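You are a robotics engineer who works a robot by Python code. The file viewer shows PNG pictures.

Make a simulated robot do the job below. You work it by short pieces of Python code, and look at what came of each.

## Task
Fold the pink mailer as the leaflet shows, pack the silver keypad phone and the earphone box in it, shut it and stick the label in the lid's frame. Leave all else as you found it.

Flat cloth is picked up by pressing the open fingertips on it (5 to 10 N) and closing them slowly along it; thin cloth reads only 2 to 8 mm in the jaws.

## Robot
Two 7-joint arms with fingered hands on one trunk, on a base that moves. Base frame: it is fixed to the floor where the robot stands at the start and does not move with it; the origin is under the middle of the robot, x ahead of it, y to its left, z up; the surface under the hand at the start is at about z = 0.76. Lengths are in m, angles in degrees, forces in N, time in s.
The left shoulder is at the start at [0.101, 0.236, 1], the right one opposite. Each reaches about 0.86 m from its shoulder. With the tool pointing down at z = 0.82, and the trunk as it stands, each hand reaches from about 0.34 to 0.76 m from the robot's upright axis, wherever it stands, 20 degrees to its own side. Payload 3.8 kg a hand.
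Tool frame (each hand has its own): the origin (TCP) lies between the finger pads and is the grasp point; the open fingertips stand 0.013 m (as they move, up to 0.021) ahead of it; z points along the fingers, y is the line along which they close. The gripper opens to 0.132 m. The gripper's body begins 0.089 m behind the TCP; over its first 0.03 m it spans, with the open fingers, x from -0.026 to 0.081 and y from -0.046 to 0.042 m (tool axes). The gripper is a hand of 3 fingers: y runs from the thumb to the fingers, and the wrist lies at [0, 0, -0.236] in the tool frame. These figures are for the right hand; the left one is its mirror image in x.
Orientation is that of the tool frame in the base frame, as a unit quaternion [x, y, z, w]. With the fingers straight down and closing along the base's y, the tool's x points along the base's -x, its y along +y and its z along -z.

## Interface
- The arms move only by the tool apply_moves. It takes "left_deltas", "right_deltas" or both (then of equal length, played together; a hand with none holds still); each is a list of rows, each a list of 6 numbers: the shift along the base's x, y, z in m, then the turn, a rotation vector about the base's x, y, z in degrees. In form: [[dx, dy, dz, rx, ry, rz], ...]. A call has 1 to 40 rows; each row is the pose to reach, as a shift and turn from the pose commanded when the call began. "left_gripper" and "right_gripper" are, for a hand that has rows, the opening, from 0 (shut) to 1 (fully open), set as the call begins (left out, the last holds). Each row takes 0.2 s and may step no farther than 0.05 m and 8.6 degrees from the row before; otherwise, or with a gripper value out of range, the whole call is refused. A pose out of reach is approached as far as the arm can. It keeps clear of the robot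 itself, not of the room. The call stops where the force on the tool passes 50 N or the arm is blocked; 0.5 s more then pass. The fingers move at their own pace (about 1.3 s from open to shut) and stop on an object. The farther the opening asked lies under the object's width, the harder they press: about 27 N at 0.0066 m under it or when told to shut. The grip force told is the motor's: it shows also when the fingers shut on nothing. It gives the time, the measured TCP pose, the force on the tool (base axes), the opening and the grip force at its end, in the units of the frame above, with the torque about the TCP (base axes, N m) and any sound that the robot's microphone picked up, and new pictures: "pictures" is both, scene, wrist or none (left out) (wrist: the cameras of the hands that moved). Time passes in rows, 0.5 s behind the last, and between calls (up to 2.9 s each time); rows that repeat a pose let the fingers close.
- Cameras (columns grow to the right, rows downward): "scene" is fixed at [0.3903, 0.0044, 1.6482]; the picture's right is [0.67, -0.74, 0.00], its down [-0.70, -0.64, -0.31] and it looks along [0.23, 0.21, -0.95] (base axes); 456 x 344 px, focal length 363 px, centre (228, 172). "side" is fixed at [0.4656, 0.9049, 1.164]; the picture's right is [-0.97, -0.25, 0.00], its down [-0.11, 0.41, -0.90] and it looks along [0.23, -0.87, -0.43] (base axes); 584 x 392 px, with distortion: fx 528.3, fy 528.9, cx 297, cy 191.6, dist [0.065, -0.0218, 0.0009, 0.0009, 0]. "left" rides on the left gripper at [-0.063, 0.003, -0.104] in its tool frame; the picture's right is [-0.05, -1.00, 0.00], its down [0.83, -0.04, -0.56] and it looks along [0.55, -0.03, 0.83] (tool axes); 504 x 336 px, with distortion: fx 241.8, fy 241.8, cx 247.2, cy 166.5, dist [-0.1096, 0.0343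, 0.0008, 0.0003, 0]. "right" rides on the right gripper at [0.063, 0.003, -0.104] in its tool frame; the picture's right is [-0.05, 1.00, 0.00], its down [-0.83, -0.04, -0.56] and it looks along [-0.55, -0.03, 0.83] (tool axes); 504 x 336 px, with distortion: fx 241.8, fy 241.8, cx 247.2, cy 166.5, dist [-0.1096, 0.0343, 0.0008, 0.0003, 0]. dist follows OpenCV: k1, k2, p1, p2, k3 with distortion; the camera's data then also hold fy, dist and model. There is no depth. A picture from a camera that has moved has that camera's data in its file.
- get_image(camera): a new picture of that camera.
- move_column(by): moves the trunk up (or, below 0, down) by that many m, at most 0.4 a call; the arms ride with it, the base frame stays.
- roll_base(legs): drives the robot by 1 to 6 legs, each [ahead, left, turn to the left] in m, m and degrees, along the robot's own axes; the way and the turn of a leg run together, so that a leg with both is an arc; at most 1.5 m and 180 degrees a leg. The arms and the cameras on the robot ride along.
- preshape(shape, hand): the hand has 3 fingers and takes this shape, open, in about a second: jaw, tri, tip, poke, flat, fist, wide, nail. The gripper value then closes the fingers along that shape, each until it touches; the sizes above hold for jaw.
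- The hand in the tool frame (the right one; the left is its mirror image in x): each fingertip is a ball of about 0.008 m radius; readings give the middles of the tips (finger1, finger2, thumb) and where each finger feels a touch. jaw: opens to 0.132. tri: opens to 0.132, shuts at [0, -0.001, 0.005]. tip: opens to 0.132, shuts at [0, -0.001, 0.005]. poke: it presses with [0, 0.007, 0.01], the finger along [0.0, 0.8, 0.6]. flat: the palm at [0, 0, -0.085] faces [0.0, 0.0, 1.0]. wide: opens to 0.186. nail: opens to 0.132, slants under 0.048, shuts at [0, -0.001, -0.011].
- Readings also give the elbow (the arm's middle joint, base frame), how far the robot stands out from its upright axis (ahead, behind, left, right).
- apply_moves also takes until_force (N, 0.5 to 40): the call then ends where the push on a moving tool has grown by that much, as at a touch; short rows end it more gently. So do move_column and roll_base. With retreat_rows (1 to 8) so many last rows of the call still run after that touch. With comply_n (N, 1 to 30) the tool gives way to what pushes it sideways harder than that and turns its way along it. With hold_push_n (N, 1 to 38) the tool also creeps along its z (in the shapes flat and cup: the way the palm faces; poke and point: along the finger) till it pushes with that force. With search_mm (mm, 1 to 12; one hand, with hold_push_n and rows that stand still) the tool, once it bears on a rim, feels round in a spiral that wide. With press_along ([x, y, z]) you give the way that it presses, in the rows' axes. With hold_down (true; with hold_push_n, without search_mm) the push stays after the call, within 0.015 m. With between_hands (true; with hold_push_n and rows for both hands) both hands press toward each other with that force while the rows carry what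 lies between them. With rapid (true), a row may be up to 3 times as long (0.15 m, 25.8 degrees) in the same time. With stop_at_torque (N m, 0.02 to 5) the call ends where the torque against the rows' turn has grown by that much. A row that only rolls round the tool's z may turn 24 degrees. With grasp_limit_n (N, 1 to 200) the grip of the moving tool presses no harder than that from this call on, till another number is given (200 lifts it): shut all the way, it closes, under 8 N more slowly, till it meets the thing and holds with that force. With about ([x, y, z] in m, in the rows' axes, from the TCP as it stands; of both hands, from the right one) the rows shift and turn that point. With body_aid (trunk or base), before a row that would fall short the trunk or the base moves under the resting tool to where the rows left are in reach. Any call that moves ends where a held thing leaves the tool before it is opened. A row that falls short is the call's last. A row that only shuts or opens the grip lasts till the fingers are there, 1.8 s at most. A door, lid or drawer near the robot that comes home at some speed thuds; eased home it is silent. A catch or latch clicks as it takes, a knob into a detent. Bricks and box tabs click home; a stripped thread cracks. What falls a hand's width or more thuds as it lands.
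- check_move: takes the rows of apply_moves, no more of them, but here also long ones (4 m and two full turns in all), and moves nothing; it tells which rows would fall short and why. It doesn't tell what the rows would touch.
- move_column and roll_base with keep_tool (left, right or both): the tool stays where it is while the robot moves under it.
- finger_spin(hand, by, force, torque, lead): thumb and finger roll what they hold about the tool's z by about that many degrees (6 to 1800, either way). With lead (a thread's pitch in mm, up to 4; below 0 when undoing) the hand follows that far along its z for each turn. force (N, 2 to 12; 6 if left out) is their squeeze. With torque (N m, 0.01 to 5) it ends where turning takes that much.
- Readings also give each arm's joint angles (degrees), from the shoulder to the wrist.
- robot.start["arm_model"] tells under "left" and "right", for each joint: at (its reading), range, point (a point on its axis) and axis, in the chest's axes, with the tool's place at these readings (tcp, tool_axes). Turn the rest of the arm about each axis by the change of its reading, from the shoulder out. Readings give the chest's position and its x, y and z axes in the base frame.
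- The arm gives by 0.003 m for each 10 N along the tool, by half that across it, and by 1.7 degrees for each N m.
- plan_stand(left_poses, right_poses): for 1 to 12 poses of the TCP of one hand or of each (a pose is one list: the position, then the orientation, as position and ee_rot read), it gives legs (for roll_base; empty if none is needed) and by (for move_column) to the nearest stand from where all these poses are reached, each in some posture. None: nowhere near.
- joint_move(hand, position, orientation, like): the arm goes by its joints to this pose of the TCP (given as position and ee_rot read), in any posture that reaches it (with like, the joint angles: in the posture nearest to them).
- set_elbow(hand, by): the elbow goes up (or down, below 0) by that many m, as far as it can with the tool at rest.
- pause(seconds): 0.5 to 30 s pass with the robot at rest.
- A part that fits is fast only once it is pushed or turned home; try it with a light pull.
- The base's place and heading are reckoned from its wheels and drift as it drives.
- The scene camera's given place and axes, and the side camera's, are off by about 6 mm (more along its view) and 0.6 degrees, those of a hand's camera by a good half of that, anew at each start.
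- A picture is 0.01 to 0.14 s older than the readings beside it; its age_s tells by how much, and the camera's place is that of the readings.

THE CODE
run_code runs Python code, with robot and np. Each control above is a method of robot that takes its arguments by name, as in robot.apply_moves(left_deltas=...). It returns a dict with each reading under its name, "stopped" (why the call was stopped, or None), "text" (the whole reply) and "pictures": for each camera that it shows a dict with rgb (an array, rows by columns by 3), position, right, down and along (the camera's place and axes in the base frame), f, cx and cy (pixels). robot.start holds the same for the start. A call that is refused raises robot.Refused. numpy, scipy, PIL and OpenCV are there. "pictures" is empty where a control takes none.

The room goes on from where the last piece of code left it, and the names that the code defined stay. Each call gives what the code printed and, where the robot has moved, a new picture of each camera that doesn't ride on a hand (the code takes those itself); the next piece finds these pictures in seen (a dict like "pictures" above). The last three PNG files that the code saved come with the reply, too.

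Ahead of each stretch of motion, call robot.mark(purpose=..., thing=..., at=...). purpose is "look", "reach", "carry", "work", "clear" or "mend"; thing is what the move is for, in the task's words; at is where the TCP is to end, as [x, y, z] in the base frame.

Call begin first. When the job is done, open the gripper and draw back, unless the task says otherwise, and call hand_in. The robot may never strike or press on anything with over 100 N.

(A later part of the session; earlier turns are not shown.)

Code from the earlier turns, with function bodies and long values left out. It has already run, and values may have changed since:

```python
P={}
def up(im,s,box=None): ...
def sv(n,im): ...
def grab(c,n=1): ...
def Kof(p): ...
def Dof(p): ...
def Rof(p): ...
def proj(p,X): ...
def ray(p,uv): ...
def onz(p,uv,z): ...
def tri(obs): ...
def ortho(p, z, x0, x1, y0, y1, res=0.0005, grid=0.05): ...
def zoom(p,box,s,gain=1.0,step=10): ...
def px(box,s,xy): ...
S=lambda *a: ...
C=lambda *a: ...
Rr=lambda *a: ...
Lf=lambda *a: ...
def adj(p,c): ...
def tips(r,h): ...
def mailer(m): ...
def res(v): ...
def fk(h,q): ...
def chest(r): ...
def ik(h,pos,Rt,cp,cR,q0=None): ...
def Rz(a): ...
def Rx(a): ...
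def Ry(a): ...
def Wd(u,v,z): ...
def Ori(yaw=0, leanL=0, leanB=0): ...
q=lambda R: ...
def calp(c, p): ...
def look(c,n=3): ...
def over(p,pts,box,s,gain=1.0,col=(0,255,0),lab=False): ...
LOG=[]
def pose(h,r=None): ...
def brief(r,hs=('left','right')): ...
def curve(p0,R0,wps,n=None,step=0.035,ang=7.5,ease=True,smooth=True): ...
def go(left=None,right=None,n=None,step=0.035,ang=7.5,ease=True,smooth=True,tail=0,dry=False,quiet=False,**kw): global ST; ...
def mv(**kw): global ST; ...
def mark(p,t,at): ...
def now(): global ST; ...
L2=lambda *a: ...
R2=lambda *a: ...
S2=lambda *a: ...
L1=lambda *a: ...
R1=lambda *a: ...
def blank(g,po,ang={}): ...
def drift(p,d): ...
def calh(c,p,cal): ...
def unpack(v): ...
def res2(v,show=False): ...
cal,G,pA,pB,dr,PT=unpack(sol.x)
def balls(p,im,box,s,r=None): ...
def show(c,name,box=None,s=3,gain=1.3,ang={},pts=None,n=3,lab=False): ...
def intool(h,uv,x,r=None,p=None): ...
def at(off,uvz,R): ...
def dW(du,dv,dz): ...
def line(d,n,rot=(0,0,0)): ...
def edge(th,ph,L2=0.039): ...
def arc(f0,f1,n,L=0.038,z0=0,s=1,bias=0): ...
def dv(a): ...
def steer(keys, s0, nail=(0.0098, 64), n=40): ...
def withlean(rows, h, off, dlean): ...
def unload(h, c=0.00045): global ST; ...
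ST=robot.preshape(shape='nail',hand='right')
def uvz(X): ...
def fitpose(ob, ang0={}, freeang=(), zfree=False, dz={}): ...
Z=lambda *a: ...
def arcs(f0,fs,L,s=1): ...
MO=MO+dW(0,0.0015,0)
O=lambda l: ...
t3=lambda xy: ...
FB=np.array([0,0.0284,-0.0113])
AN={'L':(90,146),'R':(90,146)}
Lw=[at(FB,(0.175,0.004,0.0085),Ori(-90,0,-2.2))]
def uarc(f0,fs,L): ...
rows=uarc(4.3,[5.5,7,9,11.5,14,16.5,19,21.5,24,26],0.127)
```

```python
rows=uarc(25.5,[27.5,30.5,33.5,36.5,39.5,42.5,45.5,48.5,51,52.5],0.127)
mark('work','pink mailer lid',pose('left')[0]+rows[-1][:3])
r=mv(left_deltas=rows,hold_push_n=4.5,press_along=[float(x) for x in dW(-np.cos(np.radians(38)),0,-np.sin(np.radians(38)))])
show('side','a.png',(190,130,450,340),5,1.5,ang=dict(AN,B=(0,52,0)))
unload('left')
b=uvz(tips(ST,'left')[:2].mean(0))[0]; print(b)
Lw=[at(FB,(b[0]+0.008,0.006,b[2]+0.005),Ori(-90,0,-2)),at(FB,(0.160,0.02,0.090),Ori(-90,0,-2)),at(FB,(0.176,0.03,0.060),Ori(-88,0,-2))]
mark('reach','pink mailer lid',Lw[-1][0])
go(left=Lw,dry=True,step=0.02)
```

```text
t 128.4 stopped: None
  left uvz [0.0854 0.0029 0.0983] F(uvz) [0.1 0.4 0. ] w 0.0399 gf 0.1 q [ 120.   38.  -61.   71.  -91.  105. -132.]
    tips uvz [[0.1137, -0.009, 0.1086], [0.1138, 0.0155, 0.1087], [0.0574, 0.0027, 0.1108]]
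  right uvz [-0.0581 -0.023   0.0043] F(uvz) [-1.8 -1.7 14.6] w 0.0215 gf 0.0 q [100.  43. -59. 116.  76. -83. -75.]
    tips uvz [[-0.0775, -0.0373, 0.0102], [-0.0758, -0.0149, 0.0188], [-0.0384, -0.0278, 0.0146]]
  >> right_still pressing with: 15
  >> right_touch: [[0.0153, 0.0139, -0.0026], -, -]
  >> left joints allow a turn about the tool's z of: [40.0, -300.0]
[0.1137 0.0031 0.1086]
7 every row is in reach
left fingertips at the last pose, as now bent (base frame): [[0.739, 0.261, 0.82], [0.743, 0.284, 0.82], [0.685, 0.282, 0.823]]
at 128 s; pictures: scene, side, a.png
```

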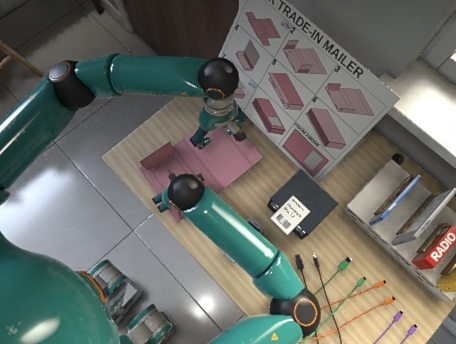

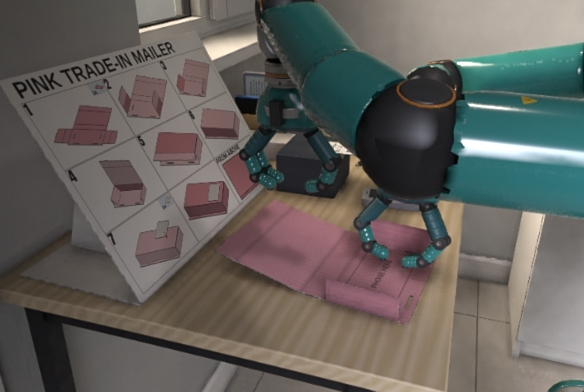

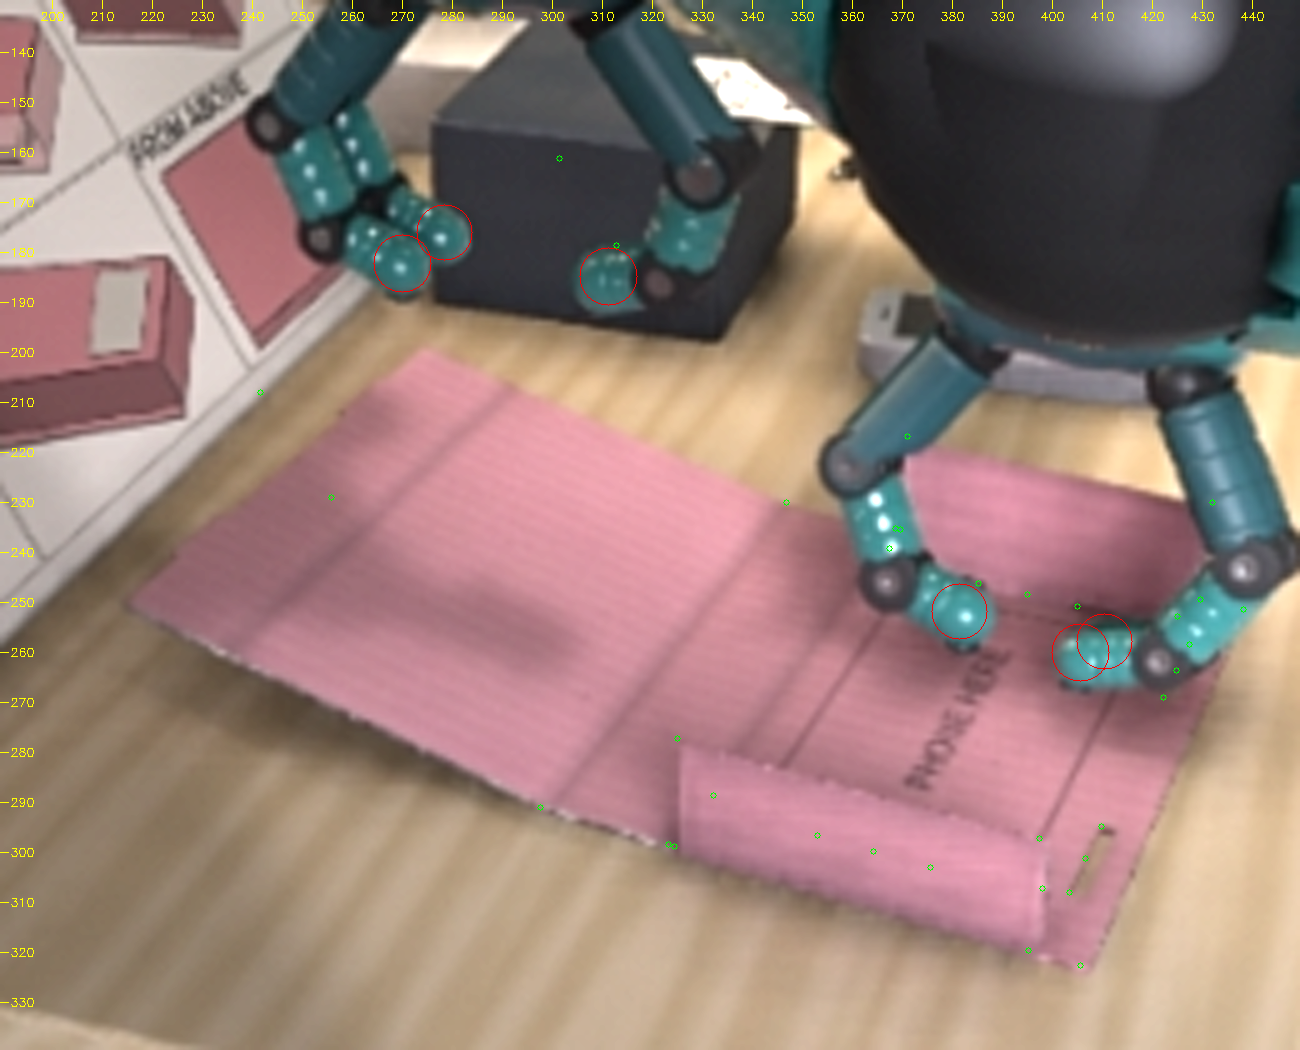

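```python
Z=lambda *a:px((190,130),5,a)
x=fitpose([(P['side'],{'FL':Z(127,601),'FR':Z(426,347),'c3L':Z(243,655),'c3R':Z(513,383),'c2L':Z(549,808),'c2R':Z(783,505),'BL':Z(1087,970),'sFLi':Z(1107,828),'LmB':Z(681,745)})],dict(AN,B=(0,12,0)),[('B',1),('B',2)])
MO[:2]=x[:2]; MY=x[3]; AB=(0,x[4],x[5]); B=blank(G,np.r_[MO,MY],dict(AN,B=AB)); print(uvz([B['FL'],B['FR'],B['c3L']]))
cp,cR=chest(ST)
for ln in (7,10):
    p,R=at(FB,(0.176,0.015,0.022),Ori(-88,0,-ln)); print(ik('left',p,R,cp,cR,ST['left_joint angles']))
    go(left=[(p,R)],dry=True)
show('left','a.png',None,3,1.4,ang=dict(AN,B=AB))
```

```text
shift uvz [[-0.0014  0.0006  0.    ]] dyaw 0.55 {'L': [90, 146], 'R': [90, 146], 'B': [0, np.float64(13.104918736143587), np.float64(-0.3933369267695551)]} rms 0.84
[[ 0.1617  0.0889  0.0291]
 [ 0.1617 -0.0889  0.0291]
 [ 0.1303  0.0889  0.022 ]]
(array([ 127.,   26.,  -92.,   38.,  -71.,   91., -151.]), np.float64(0.0))
5 every row is in reach
left fingertips at the last pose, as now bent (base frame): [[0.735, 0.249, 0.782], [0.739, 0.272, 0.782], [0.681, 0.269, 0.79]]
(array([ 127.,   21.,  -93.,   27.,  -69.,   95., -157.]), np.float64(0.1))
5 every row is in reach
left fingertips at the last pose, as now bent (base frame): [[0.735, 0.249, 0.782], [0.739, 0.272, 0.782], [0.682, 0.269, 0.793]]
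at 128 s; pictures: scene, side, a.png
```

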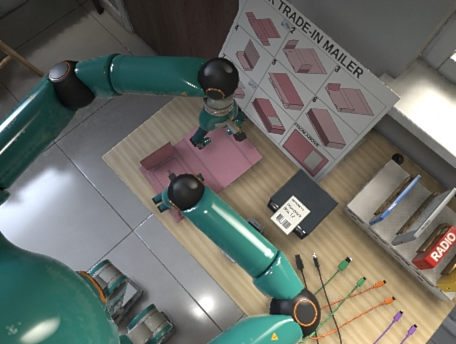

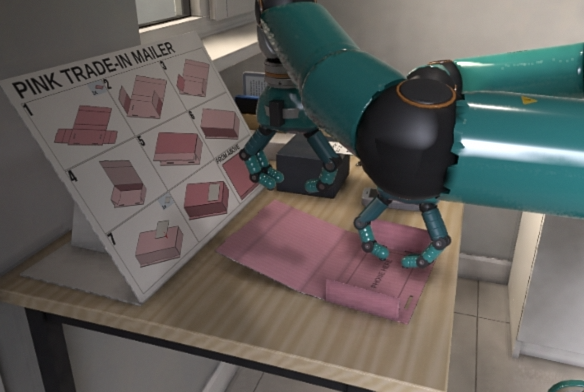

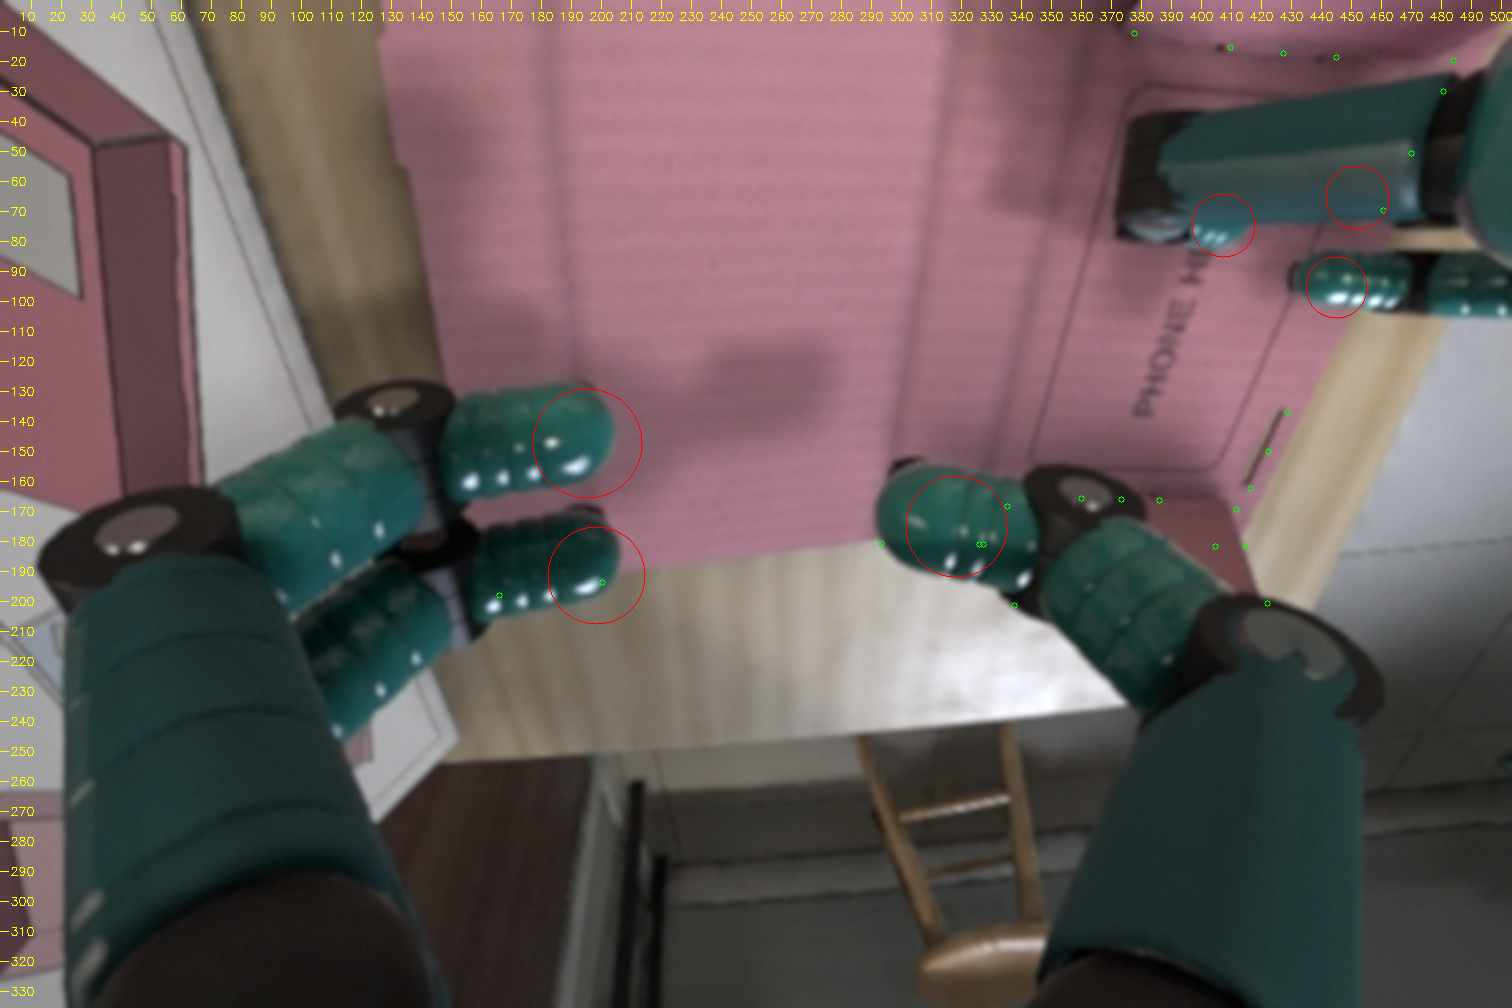

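```python
def pol(r,a,v): return (r*np.cos(np.radians(a)),v,r*np.sin(np.radians(a)))
Lw=[at(FB,(0.163,0.008,0.075),Ori(-88,0,-7)),at(FB,(0.177,0.012,0.040),Ori(-88,0,-10)),at(FB,(0.174,0.014,0.0215),Ori(-88,0,-10))]
mark('reach','pink mailer lid',Lw[-1][0])
Lw+=[at(FB,(0.163,0.014,0.0215),Ori(-88,0,-10)),at(FB,pol(0.156,11,0.014),Ori(-88,0,-10)),at(FB,pol(0.151,20,0.016),Ori(-88,0,-9))]
go(left=Lw,step=0.013)
show('side','a.png',(190,130,450,340),5,1.5,ang=dict(AN,B=(6,22,0)))
```

```text
t 131.9 stopped: None
  left uvz [0.1125 0.0162 0.0431] F(uvz) [ 0.4 -0.5 -0.8] w 0.0401 gf 0.1 q [ 119.   32.  -67.   52.  -89.  103. -142.]
    tips uvz [[0.1422, 0.0053, 0.0499], [0.1415, 0.0298, 0.0499], [0.0862, 0.0153, 0.0589]]
  right uvz [-0.057  -0.0228  0.0038] F(uvz) [-2.1 -0.9 16.4] w 0.0217 gf 0.2 q [100.  43. -60. 116.  75. -82. -75.]
    tips uvz [[-0.0766, -0.0369, 0.0097], [-0.0746, -0.0145, 0.0183], [-0.0373, -0.0279, 0.0141]]
  >> left_touch: [-, [0.0127, 0.0238, -0.0156], -]
  >> right_still pressing with: 15
  >> right_touch: [[0.0161, 0.0142, -0.0039], -, -]
  >> left joints allow a turn about the tool's z of: [30.0, -310.0]
at 132 s; pictures: scene, side, a.png
```

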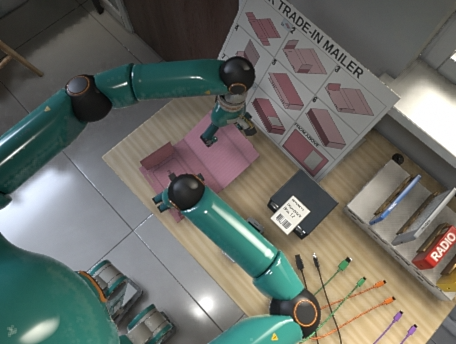

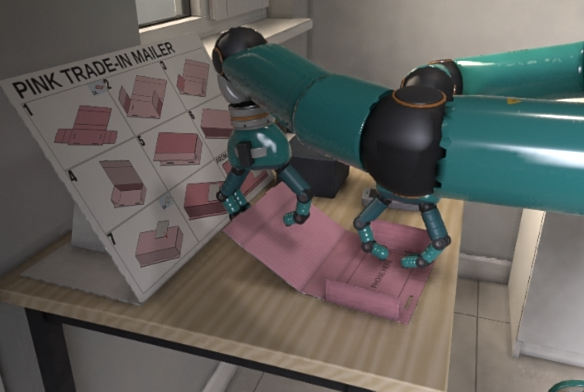

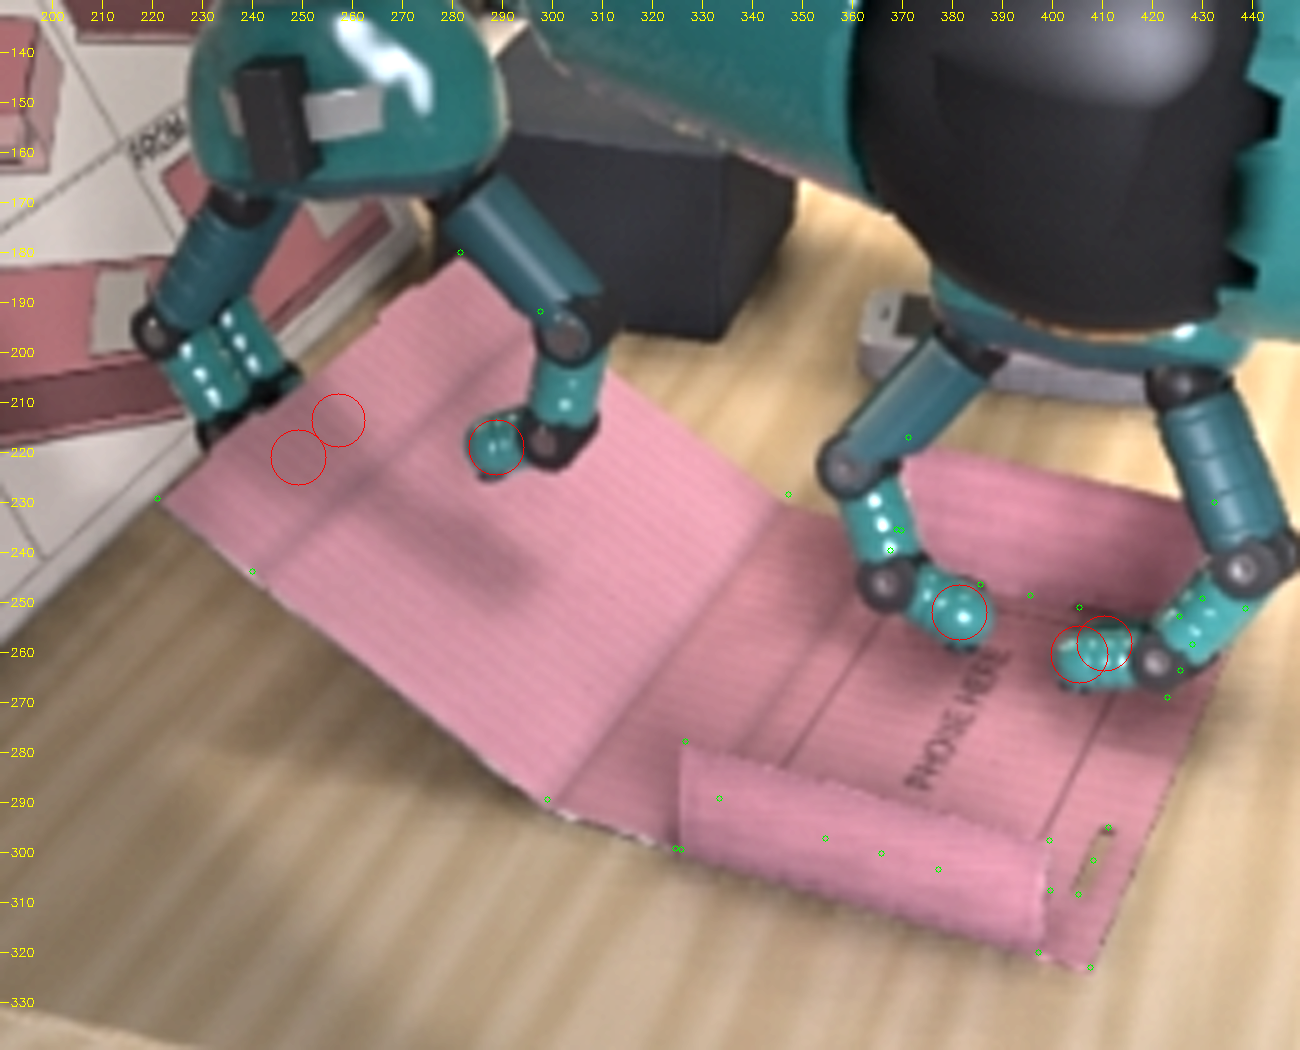

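```python
Lw=[at(FB,pol(0.150,a,0.018+0.02*(a-20)/40),Ori(-88,0,-9+9*(a-20)/40)) for a in (28,36,44,52)]
mark('work','pink mailer back wall',Lw[-1][0])
go(left=Lw,step=0.015,tail=2)
show('side','a.png',(190,110,450,340),5,1.5,ang=dict(AN,B=(30,35,0)))
```

```text
t 134.0 stopped: None
  left uvz [0.064  0.0334 0.1074] F(uvz) [ 0.7 -1.   0.3] w 0.0401 gf 0.0 q [ 123.   48.  -68.   81.  -84.  102. -126.]
    tips uvz [[0.0926, 0.0225, 0.1179], [0.0922, 0.0466, 0.1171], [0.0359, 0.0323, 0.1196]]
  right uvz [-0.0566 -0.023   0.0046] F(uvz) [-0.9 -0.6 15.7] w 0.0211 gf 0.0 q [101.  43. -59. 116.  76. -83. -75.]
    tips uvz [[-0.0762, -0.0371, 0.0106], [-0.0743, -0.0147, 0.0191], [-0.037, -0.028, 0.0149]]
  >> left_mean force: [0.79, -0.59, -0.21]
  >> left_touch: [-, [0.0123, 0.0215, -0.0126], -]
  >> right_mean force: [-1.48, -0.71, 14.87]
  >> right_still pressing with: 15
  >> right_touch: [[0.0165, 0.014, -0.003], -, -]
  >> left joints allow a turn about the tool's z of: [40.0, -300.0]
at 134 s; pictures: scene, side, a.png
```

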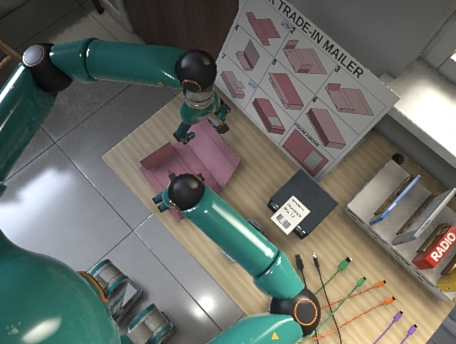

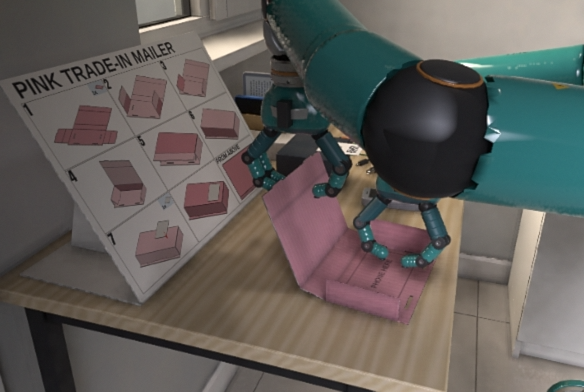

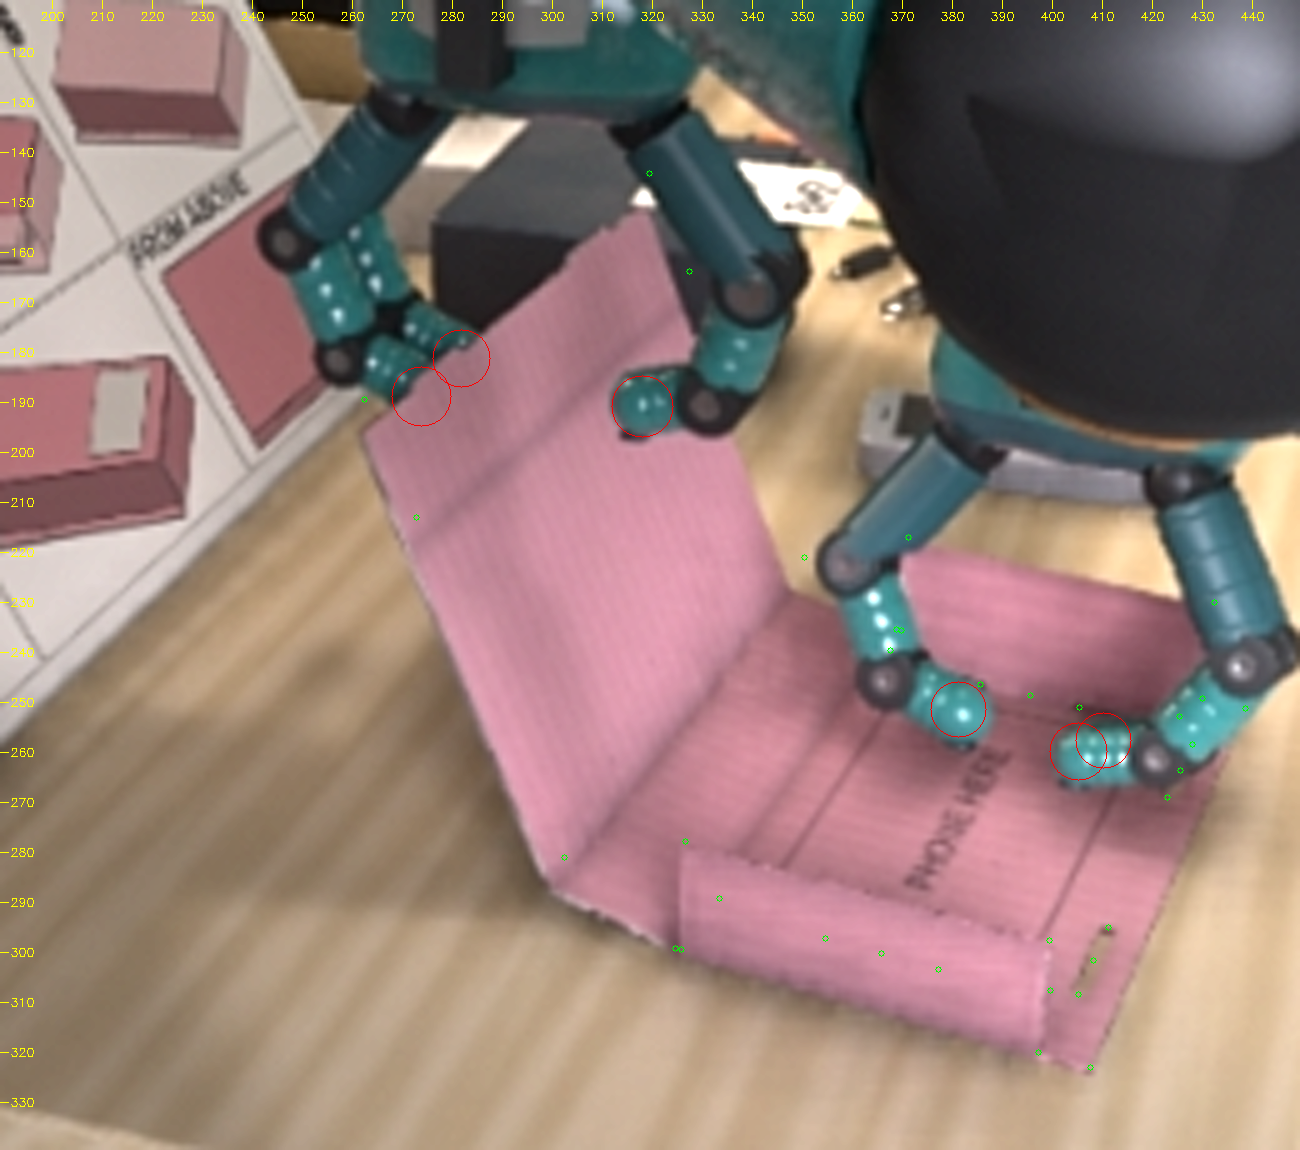

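```python
Z=lambda *a:px((190,110),5,a)
x=fitpose([(P['side'],{'FL':Z(361,434),'FR':Z(645,209),'c3L':Z(413,553),'c3R':Z(688,307),'c2L':Z(552,885),'c2R':Z(789,590),'BL':Z(1088,1073),'sFLi':Z(1107,928),'LmB':Z(682,848)})],dict(AN,B=(12,54,0)),[('B',0),('B',1),('B',2)])
PC=np.array([0,0,-0.011])
Lw=[at(PC,(0.064,0.034,0.111),Ori(-90,0,-10))]
mark('reach','pink mailer front flap',Lw[-1][0])
go(left=Lw,n=5,tail=4,left_gripper=0.0,grasp_limit_n=14)
show('side','a.png',(190,110,450,340),5,1.5,ang=dict(AN,B=(8,68,4)))
```

```text
shift uvz [[-0.0003  0.001   0.    ]] dyaw -0.22 {'L': [90, 146], 'R': [90, 146], 'B': [np.float64(10.848706715809966), np.float64(56.36479282279396), np.float64(-3.337006759511982)]} rms 0.56
t 136.3 stopped: None
  left uvz [0.0604 0.0332 0.1022] F(uvz) [ 1.6 -0.   0. ] w 0.008 gf 14.4 q [ 124.   44.  -71.   72.  -78.  104. -133.]
    tips uvz [[0.0706, 0.0215, 0.1149], [0.0723, 0.0454, 0.1141], [0.0555, 0.0339, 0.1192]]
  right uvz [-0.0557 -0.023   0.0023] F(uvz) [-1.8 -1.6 14.8] w 0.0219 gf 0.0 q [100.  43. -59. 116.  76. -82. -75.]
    tips uvz [[-0.0763, -0.0367, 0.0091], [-0.0733, -0.0147, 0.0169], [-0.036, -0.028, 0.0125]]
  >> left_mean force: [0.78, 0.23, -0.47]
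  >> left_touch: [[-0.0118, 0.0007, -0.0139], -, [-0.0005, 0.0, -0.0148]]
  >> right_mean force: [-1.97, -0.77, 14.8]
  >> right_still pressing with: 15
  >> right_touch: [[0.0158, 0.0151, -0.0026], -, -]
  >> left joints allow a turn about the tool's z of: [40.0, -310.0]
at 136 s; pictures: scene, side, a.png
```

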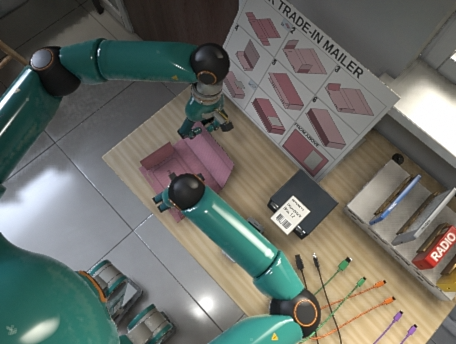

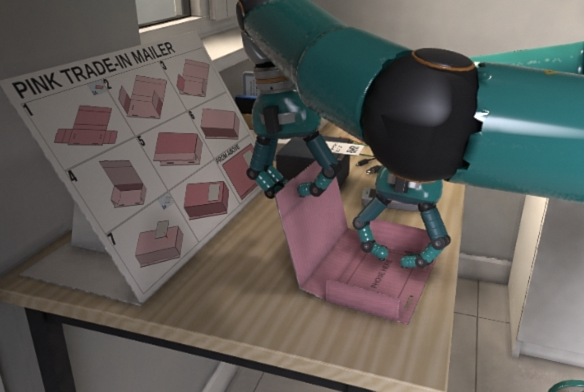

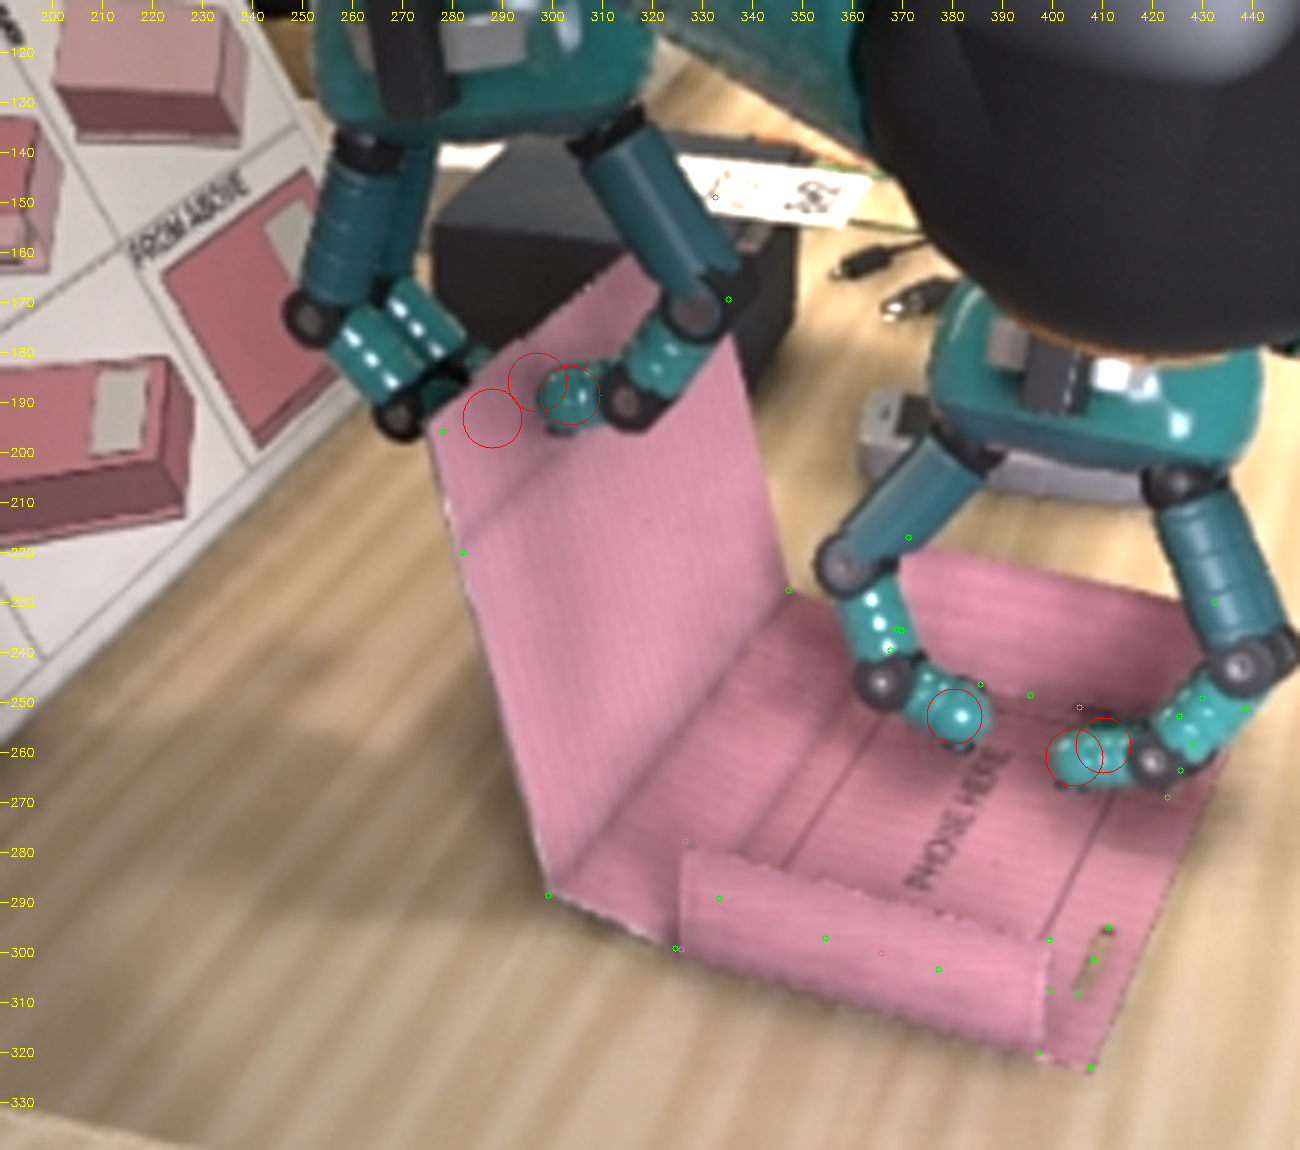

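```python
def chain(a1,ph,v=0.0335,L=0.1135):
    q=0.0358*dv(a1)+L*dv(ph); return (q[0],v,q[1])
Lw=[at(PC,chain(a,f),Ori(-90,0,l)) for a,f,l in [(20,80,-8),(32,86,-4),(44,92,1)]]
mark('work','pink mailer back wall',Lw[-1][0])
go(left=Lw,step=0.010,tail=2)
show('side','a.png',(190,110,450,340),5,1.5,ang=dict(AN,B=(44,48,0)))
```

```text
t 138.6 stopped: None
  left uvz [0.0234 0.034  0.1268] F(uvz) [ 1.2  0.6 -3.1] w 0.0 gf 13.8 q [ 126.   55.  -72.   95.  -79.   96. -121.]
    tips uvz [[0.0297, 0.0217, 0.1379], [0.0295, 0.0464, 0.138], [0.0165, 0.0351, 0.1397]]
  right uvz [-0.0556 -0.0227  0.006 ] F(uvz) [-1.3 -1.2 14.7] w 0.0218 gf 0.1 q [100.  43. -60. 116.  75. -82. -75.]
    tips uvz [[-0.074, -0.0374, 0.0126], [-0.0732, -0.0145, 0.0206], [-0.0359, -0.0277, 0.0162]]
  >> left_mean force: [1.13, 0.42, -3.57]
  >> left_touch: [[-0.012, 0.0012, -0.0086], [0.0123, 0.0019, -0.0119], [-0.0002, -0.0011, -0.0127]]
  >> right_mean force: [-1.74, 0.49, 16.27]
  >> right_still pressing with: 15
  >> right_touch: [[0.0167, 0.0138, -0.0031], -, -]
  >> left joints allow a turn about the tool's z of: [50.0, -300.0]
at 139 s; pictures: scene, side, a.png
```

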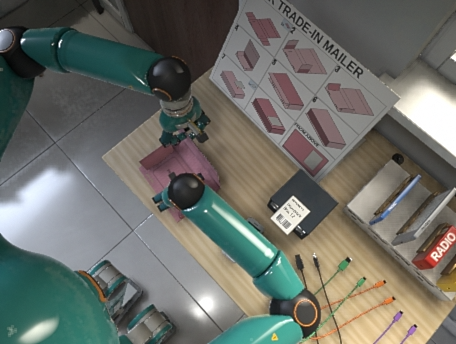

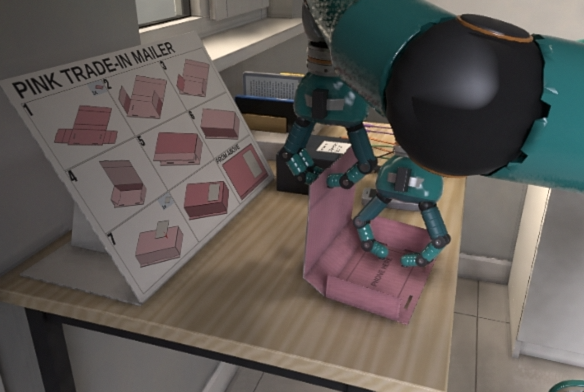

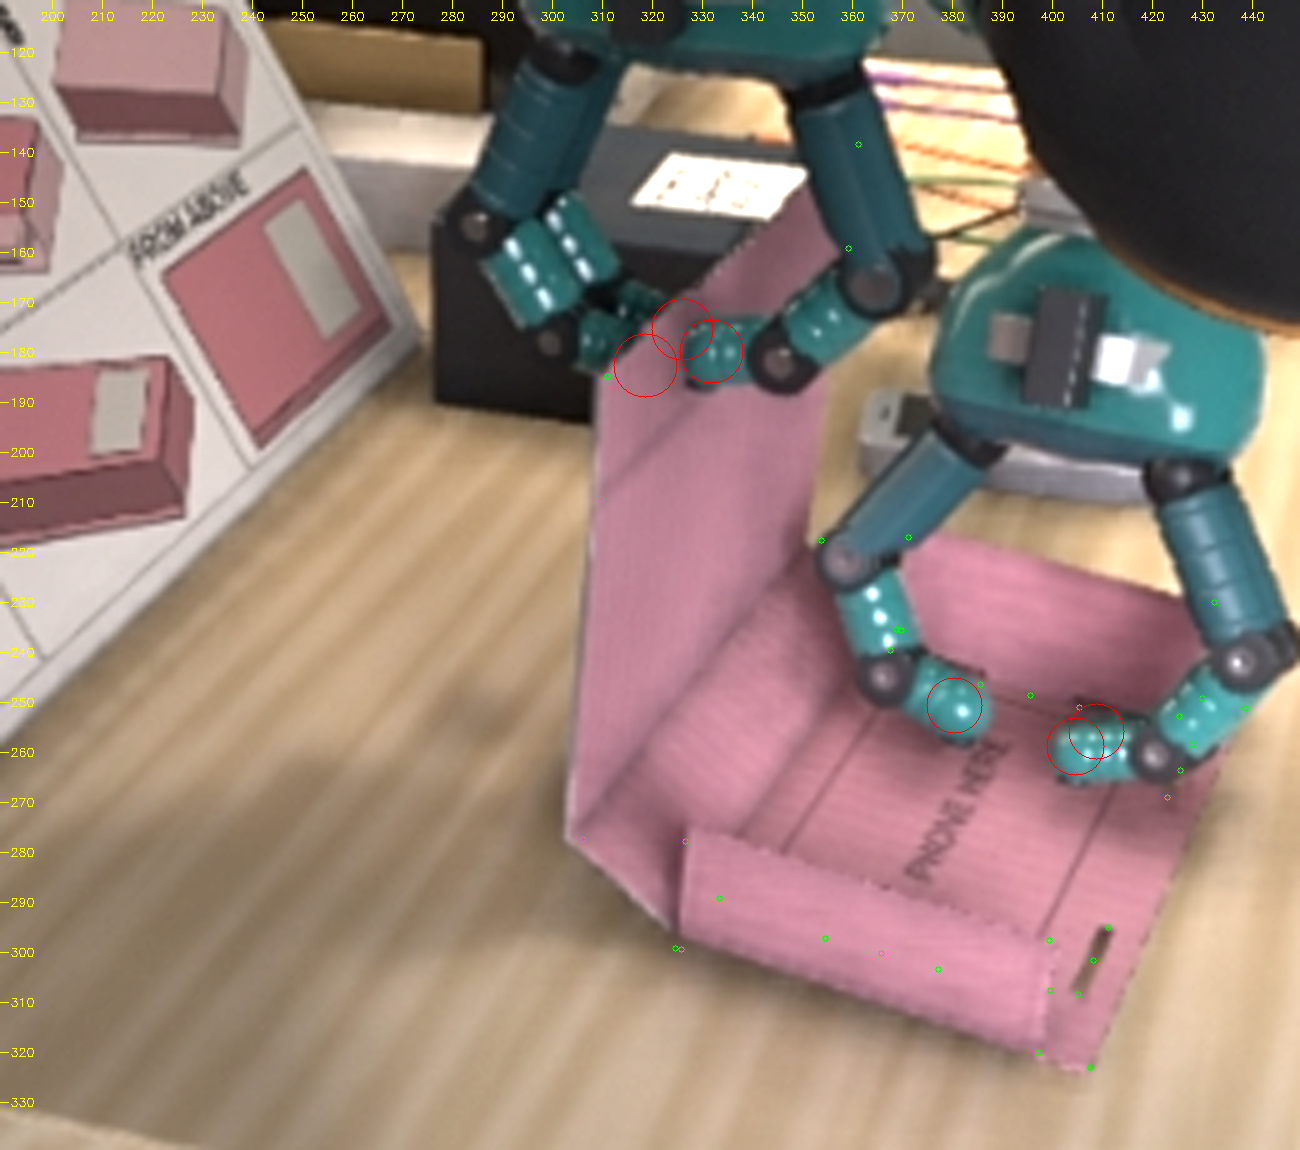

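```python
import inspect
print(brief(ST))
print(MO,MY)
```

```text
t 138.6 stopped: None
  left uvz [0.0234 0.034  0.1268] F(uvz) [ 1.2  0.6 -3.1] w 0.0 gf 13.8 q [ 126.   55.  -72.   95.  -79.   96. -121.]
    tips uvz [[0.0297, 0.0217, 0.1379], [0.0295, 0.0464, 0.138], [0.0165, 0.0351, 0.1397]]
  right uvz [-0.0556 -0.0227  0.006 ] F(uvz) [-1.3 -1.2 14.7] w 0.0218 gf 0.1 q [100.  43. -60. 116.  75. -82. -75.]
    tips uvz [[-0.074, -0.0374, 0.0126], [-0.0732, -0.0145, 0.0206], [-0.0359, -0.0277, 0.0162]]
  >> left_mean force: [1.13, 0.42, -3.57]
  >> left_touch: [[-0.012, 0.0012, -0.0086], [0.0123, 0.0019, -0.0119], [-0.0002, -0.0011, -0.0127]]
  >> right_mean force: [-1.74, 0.49, 16.27]
  >> right_still pressing with: 15
  >> right_touch: [[0.0167, 0.0138, -0.0031], -, -]
  >> left joints allow a turn about the tool's z of: [50.0, -300.0]
None
[0.5612 0.2771 0.7612] -0.18425160626526563
at 139 s; pictures: none, as the robot has not moved
```

```python
A=dict(AN); A['B']=(38,54,0)
show('side','s.png',None,2,1.3,ang=A)
show('scene','c.png',None,3,1.3,ang=A)
show('right','r.png',None,2,1.3,ang=A)
```

```text
at 139 s; pictures: s.png, c.png, r.png
```

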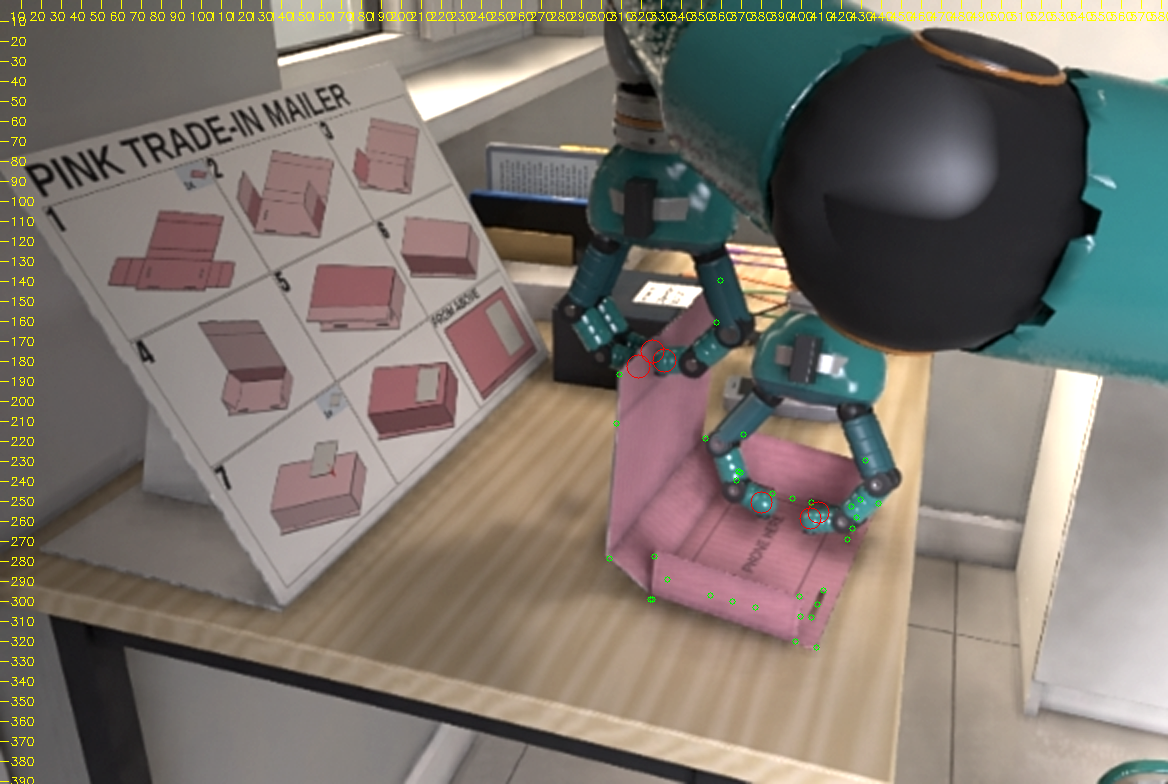

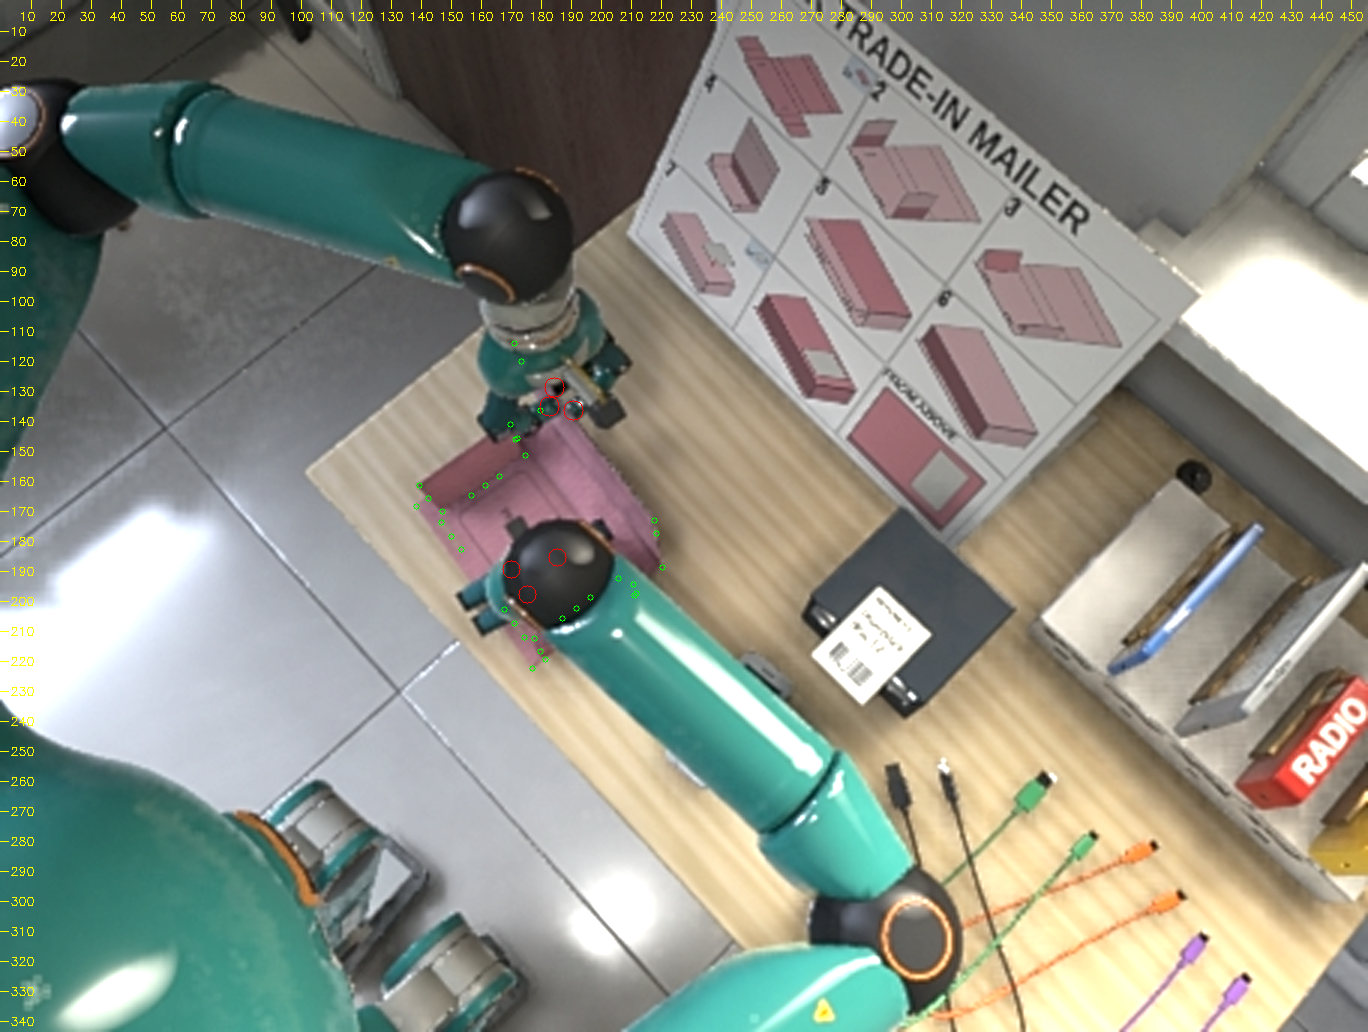

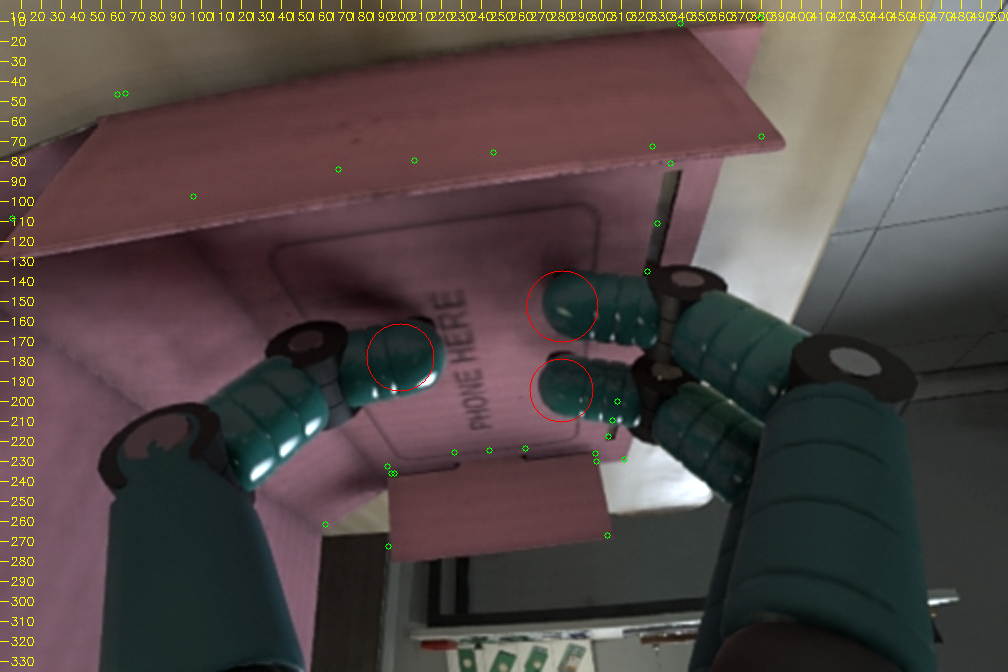

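```python
for r in LOG[-14:]:
    Rm=Rz(np.degrees(MY)).T; p,R=pose('left',r)
    print(r['t'],(Rm@(p+R@np.array(PC)-MO)).round(4),(Rm@np.array(r.get('left_mean force',r['left_wrist_force']))).round(2),'left_mean force' in r, r['left_grip_width'])
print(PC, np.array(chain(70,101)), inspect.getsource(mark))
unload('left',0.0003)
W1=[at(PC,(0.006,0.034,0.1465),Ori(-90,0,4)),at(PC,(-0.009,0.034,0.153),Ori(-90,0,7))]
go(left=W1,n=9,dry=True)
```

```text
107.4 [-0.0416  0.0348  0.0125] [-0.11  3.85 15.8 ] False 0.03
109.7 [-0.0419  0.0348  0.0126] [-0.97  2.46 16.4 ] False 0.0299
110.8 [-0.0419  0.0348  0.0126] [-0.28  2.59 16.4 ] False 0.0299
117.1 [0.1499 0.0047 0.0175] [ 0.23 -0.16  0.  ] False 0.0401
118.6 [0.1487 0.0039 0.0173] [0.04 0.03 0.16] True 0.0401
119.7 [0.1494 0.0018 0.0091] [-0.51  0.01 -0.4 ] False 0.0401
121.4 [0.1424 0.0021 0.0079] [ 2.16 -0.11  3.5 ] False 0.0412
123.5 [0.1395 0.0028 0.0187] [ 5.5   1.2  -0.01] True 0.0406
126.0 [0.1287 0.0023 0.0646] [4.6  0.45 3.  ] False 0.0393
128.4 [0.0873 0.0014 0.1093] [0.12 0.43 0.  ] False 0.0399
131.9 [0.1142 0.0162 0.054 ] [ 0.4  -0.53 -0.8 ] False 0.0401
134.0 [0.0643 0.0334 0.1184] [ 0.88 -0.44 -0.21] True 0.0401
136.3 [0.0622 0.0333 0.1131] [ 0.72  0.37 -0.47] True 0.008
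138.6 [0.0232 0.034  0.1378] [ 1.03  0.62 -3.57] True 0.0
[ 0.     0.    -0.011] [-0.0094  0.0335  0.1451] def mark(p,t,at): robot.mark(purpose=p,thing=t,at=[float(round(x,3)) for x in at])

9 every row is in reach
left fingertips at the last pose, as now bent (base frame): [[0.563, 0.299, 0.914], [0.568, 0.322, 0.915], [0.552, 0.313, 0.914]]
at 139 s; pictures: scene, side
```

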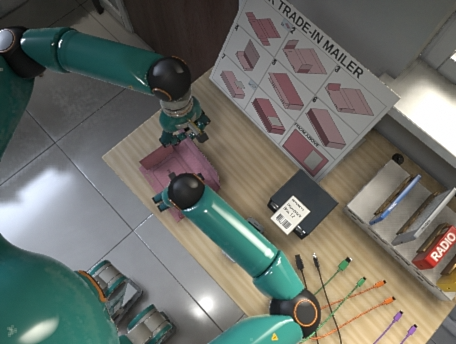

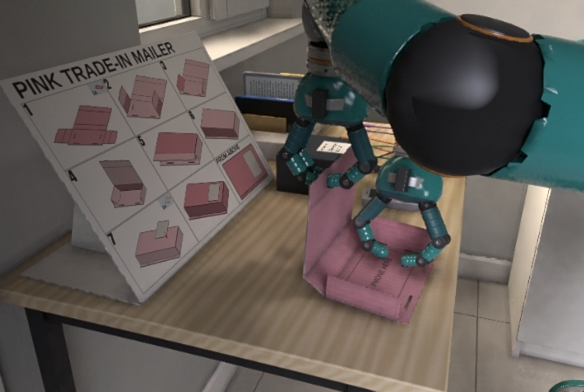

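```python
mark('work','fold the back wall and lid up',W1[-1][0])
r=go(left=W1,n=9,tail=2,until_force=7)
A['B']=(65,35,0)
show('side','s.png',(270,110,470,340),5,1.3,ang=A)
```

```text
t 141.0 stopped: None
  left uvz [-0.0064  0.0335  0.1405] F(uvz) [ 2.4  0.8 -4.6] w 0.0 gf 13.9 q [ 127.   60.  -70.  108.  -81.   94. -114.]
    tips uvz [[-0.0013, 0.0212, 0.1521], [0.0002, 0.0452, 0.1519], [-0.0146, 0.0346, 0.1526]]
  right uvz [-0.0573 -0.0236  0.0078] F(uvz) [-1.9  0.3 15.1] w 0.0218 gf 0.0 q [100.  43. -59. 116.  75. -82. -75.]
    tips uvz [[-0.0768, -0.0373, 0.0133], [-0.0751, -0.0154, 0.0223], [-0.0377, -0.0285, 0.0181]]
  >> left_mean force: [1.64, -0.65, -4.73]
  >> left_touch: [[-0.0117, 0.002, -0.007], [0.0113, 0.0012, -0.0115], [-0.0001, -0.001, -0.0126]]
  >> right_mean force: [-0.98, 0.16, 15.99]
  >> right_still pressing with: 15
  >> right_touch: [[0.0159, 0.0146, -0.0034], -, [0.0052, -0.0225, -0.0036]]
  >> left joints allow a turn about the tool's z of: [60.0, -290.0]
at 141 s; pictures: scene, side, s.png
```

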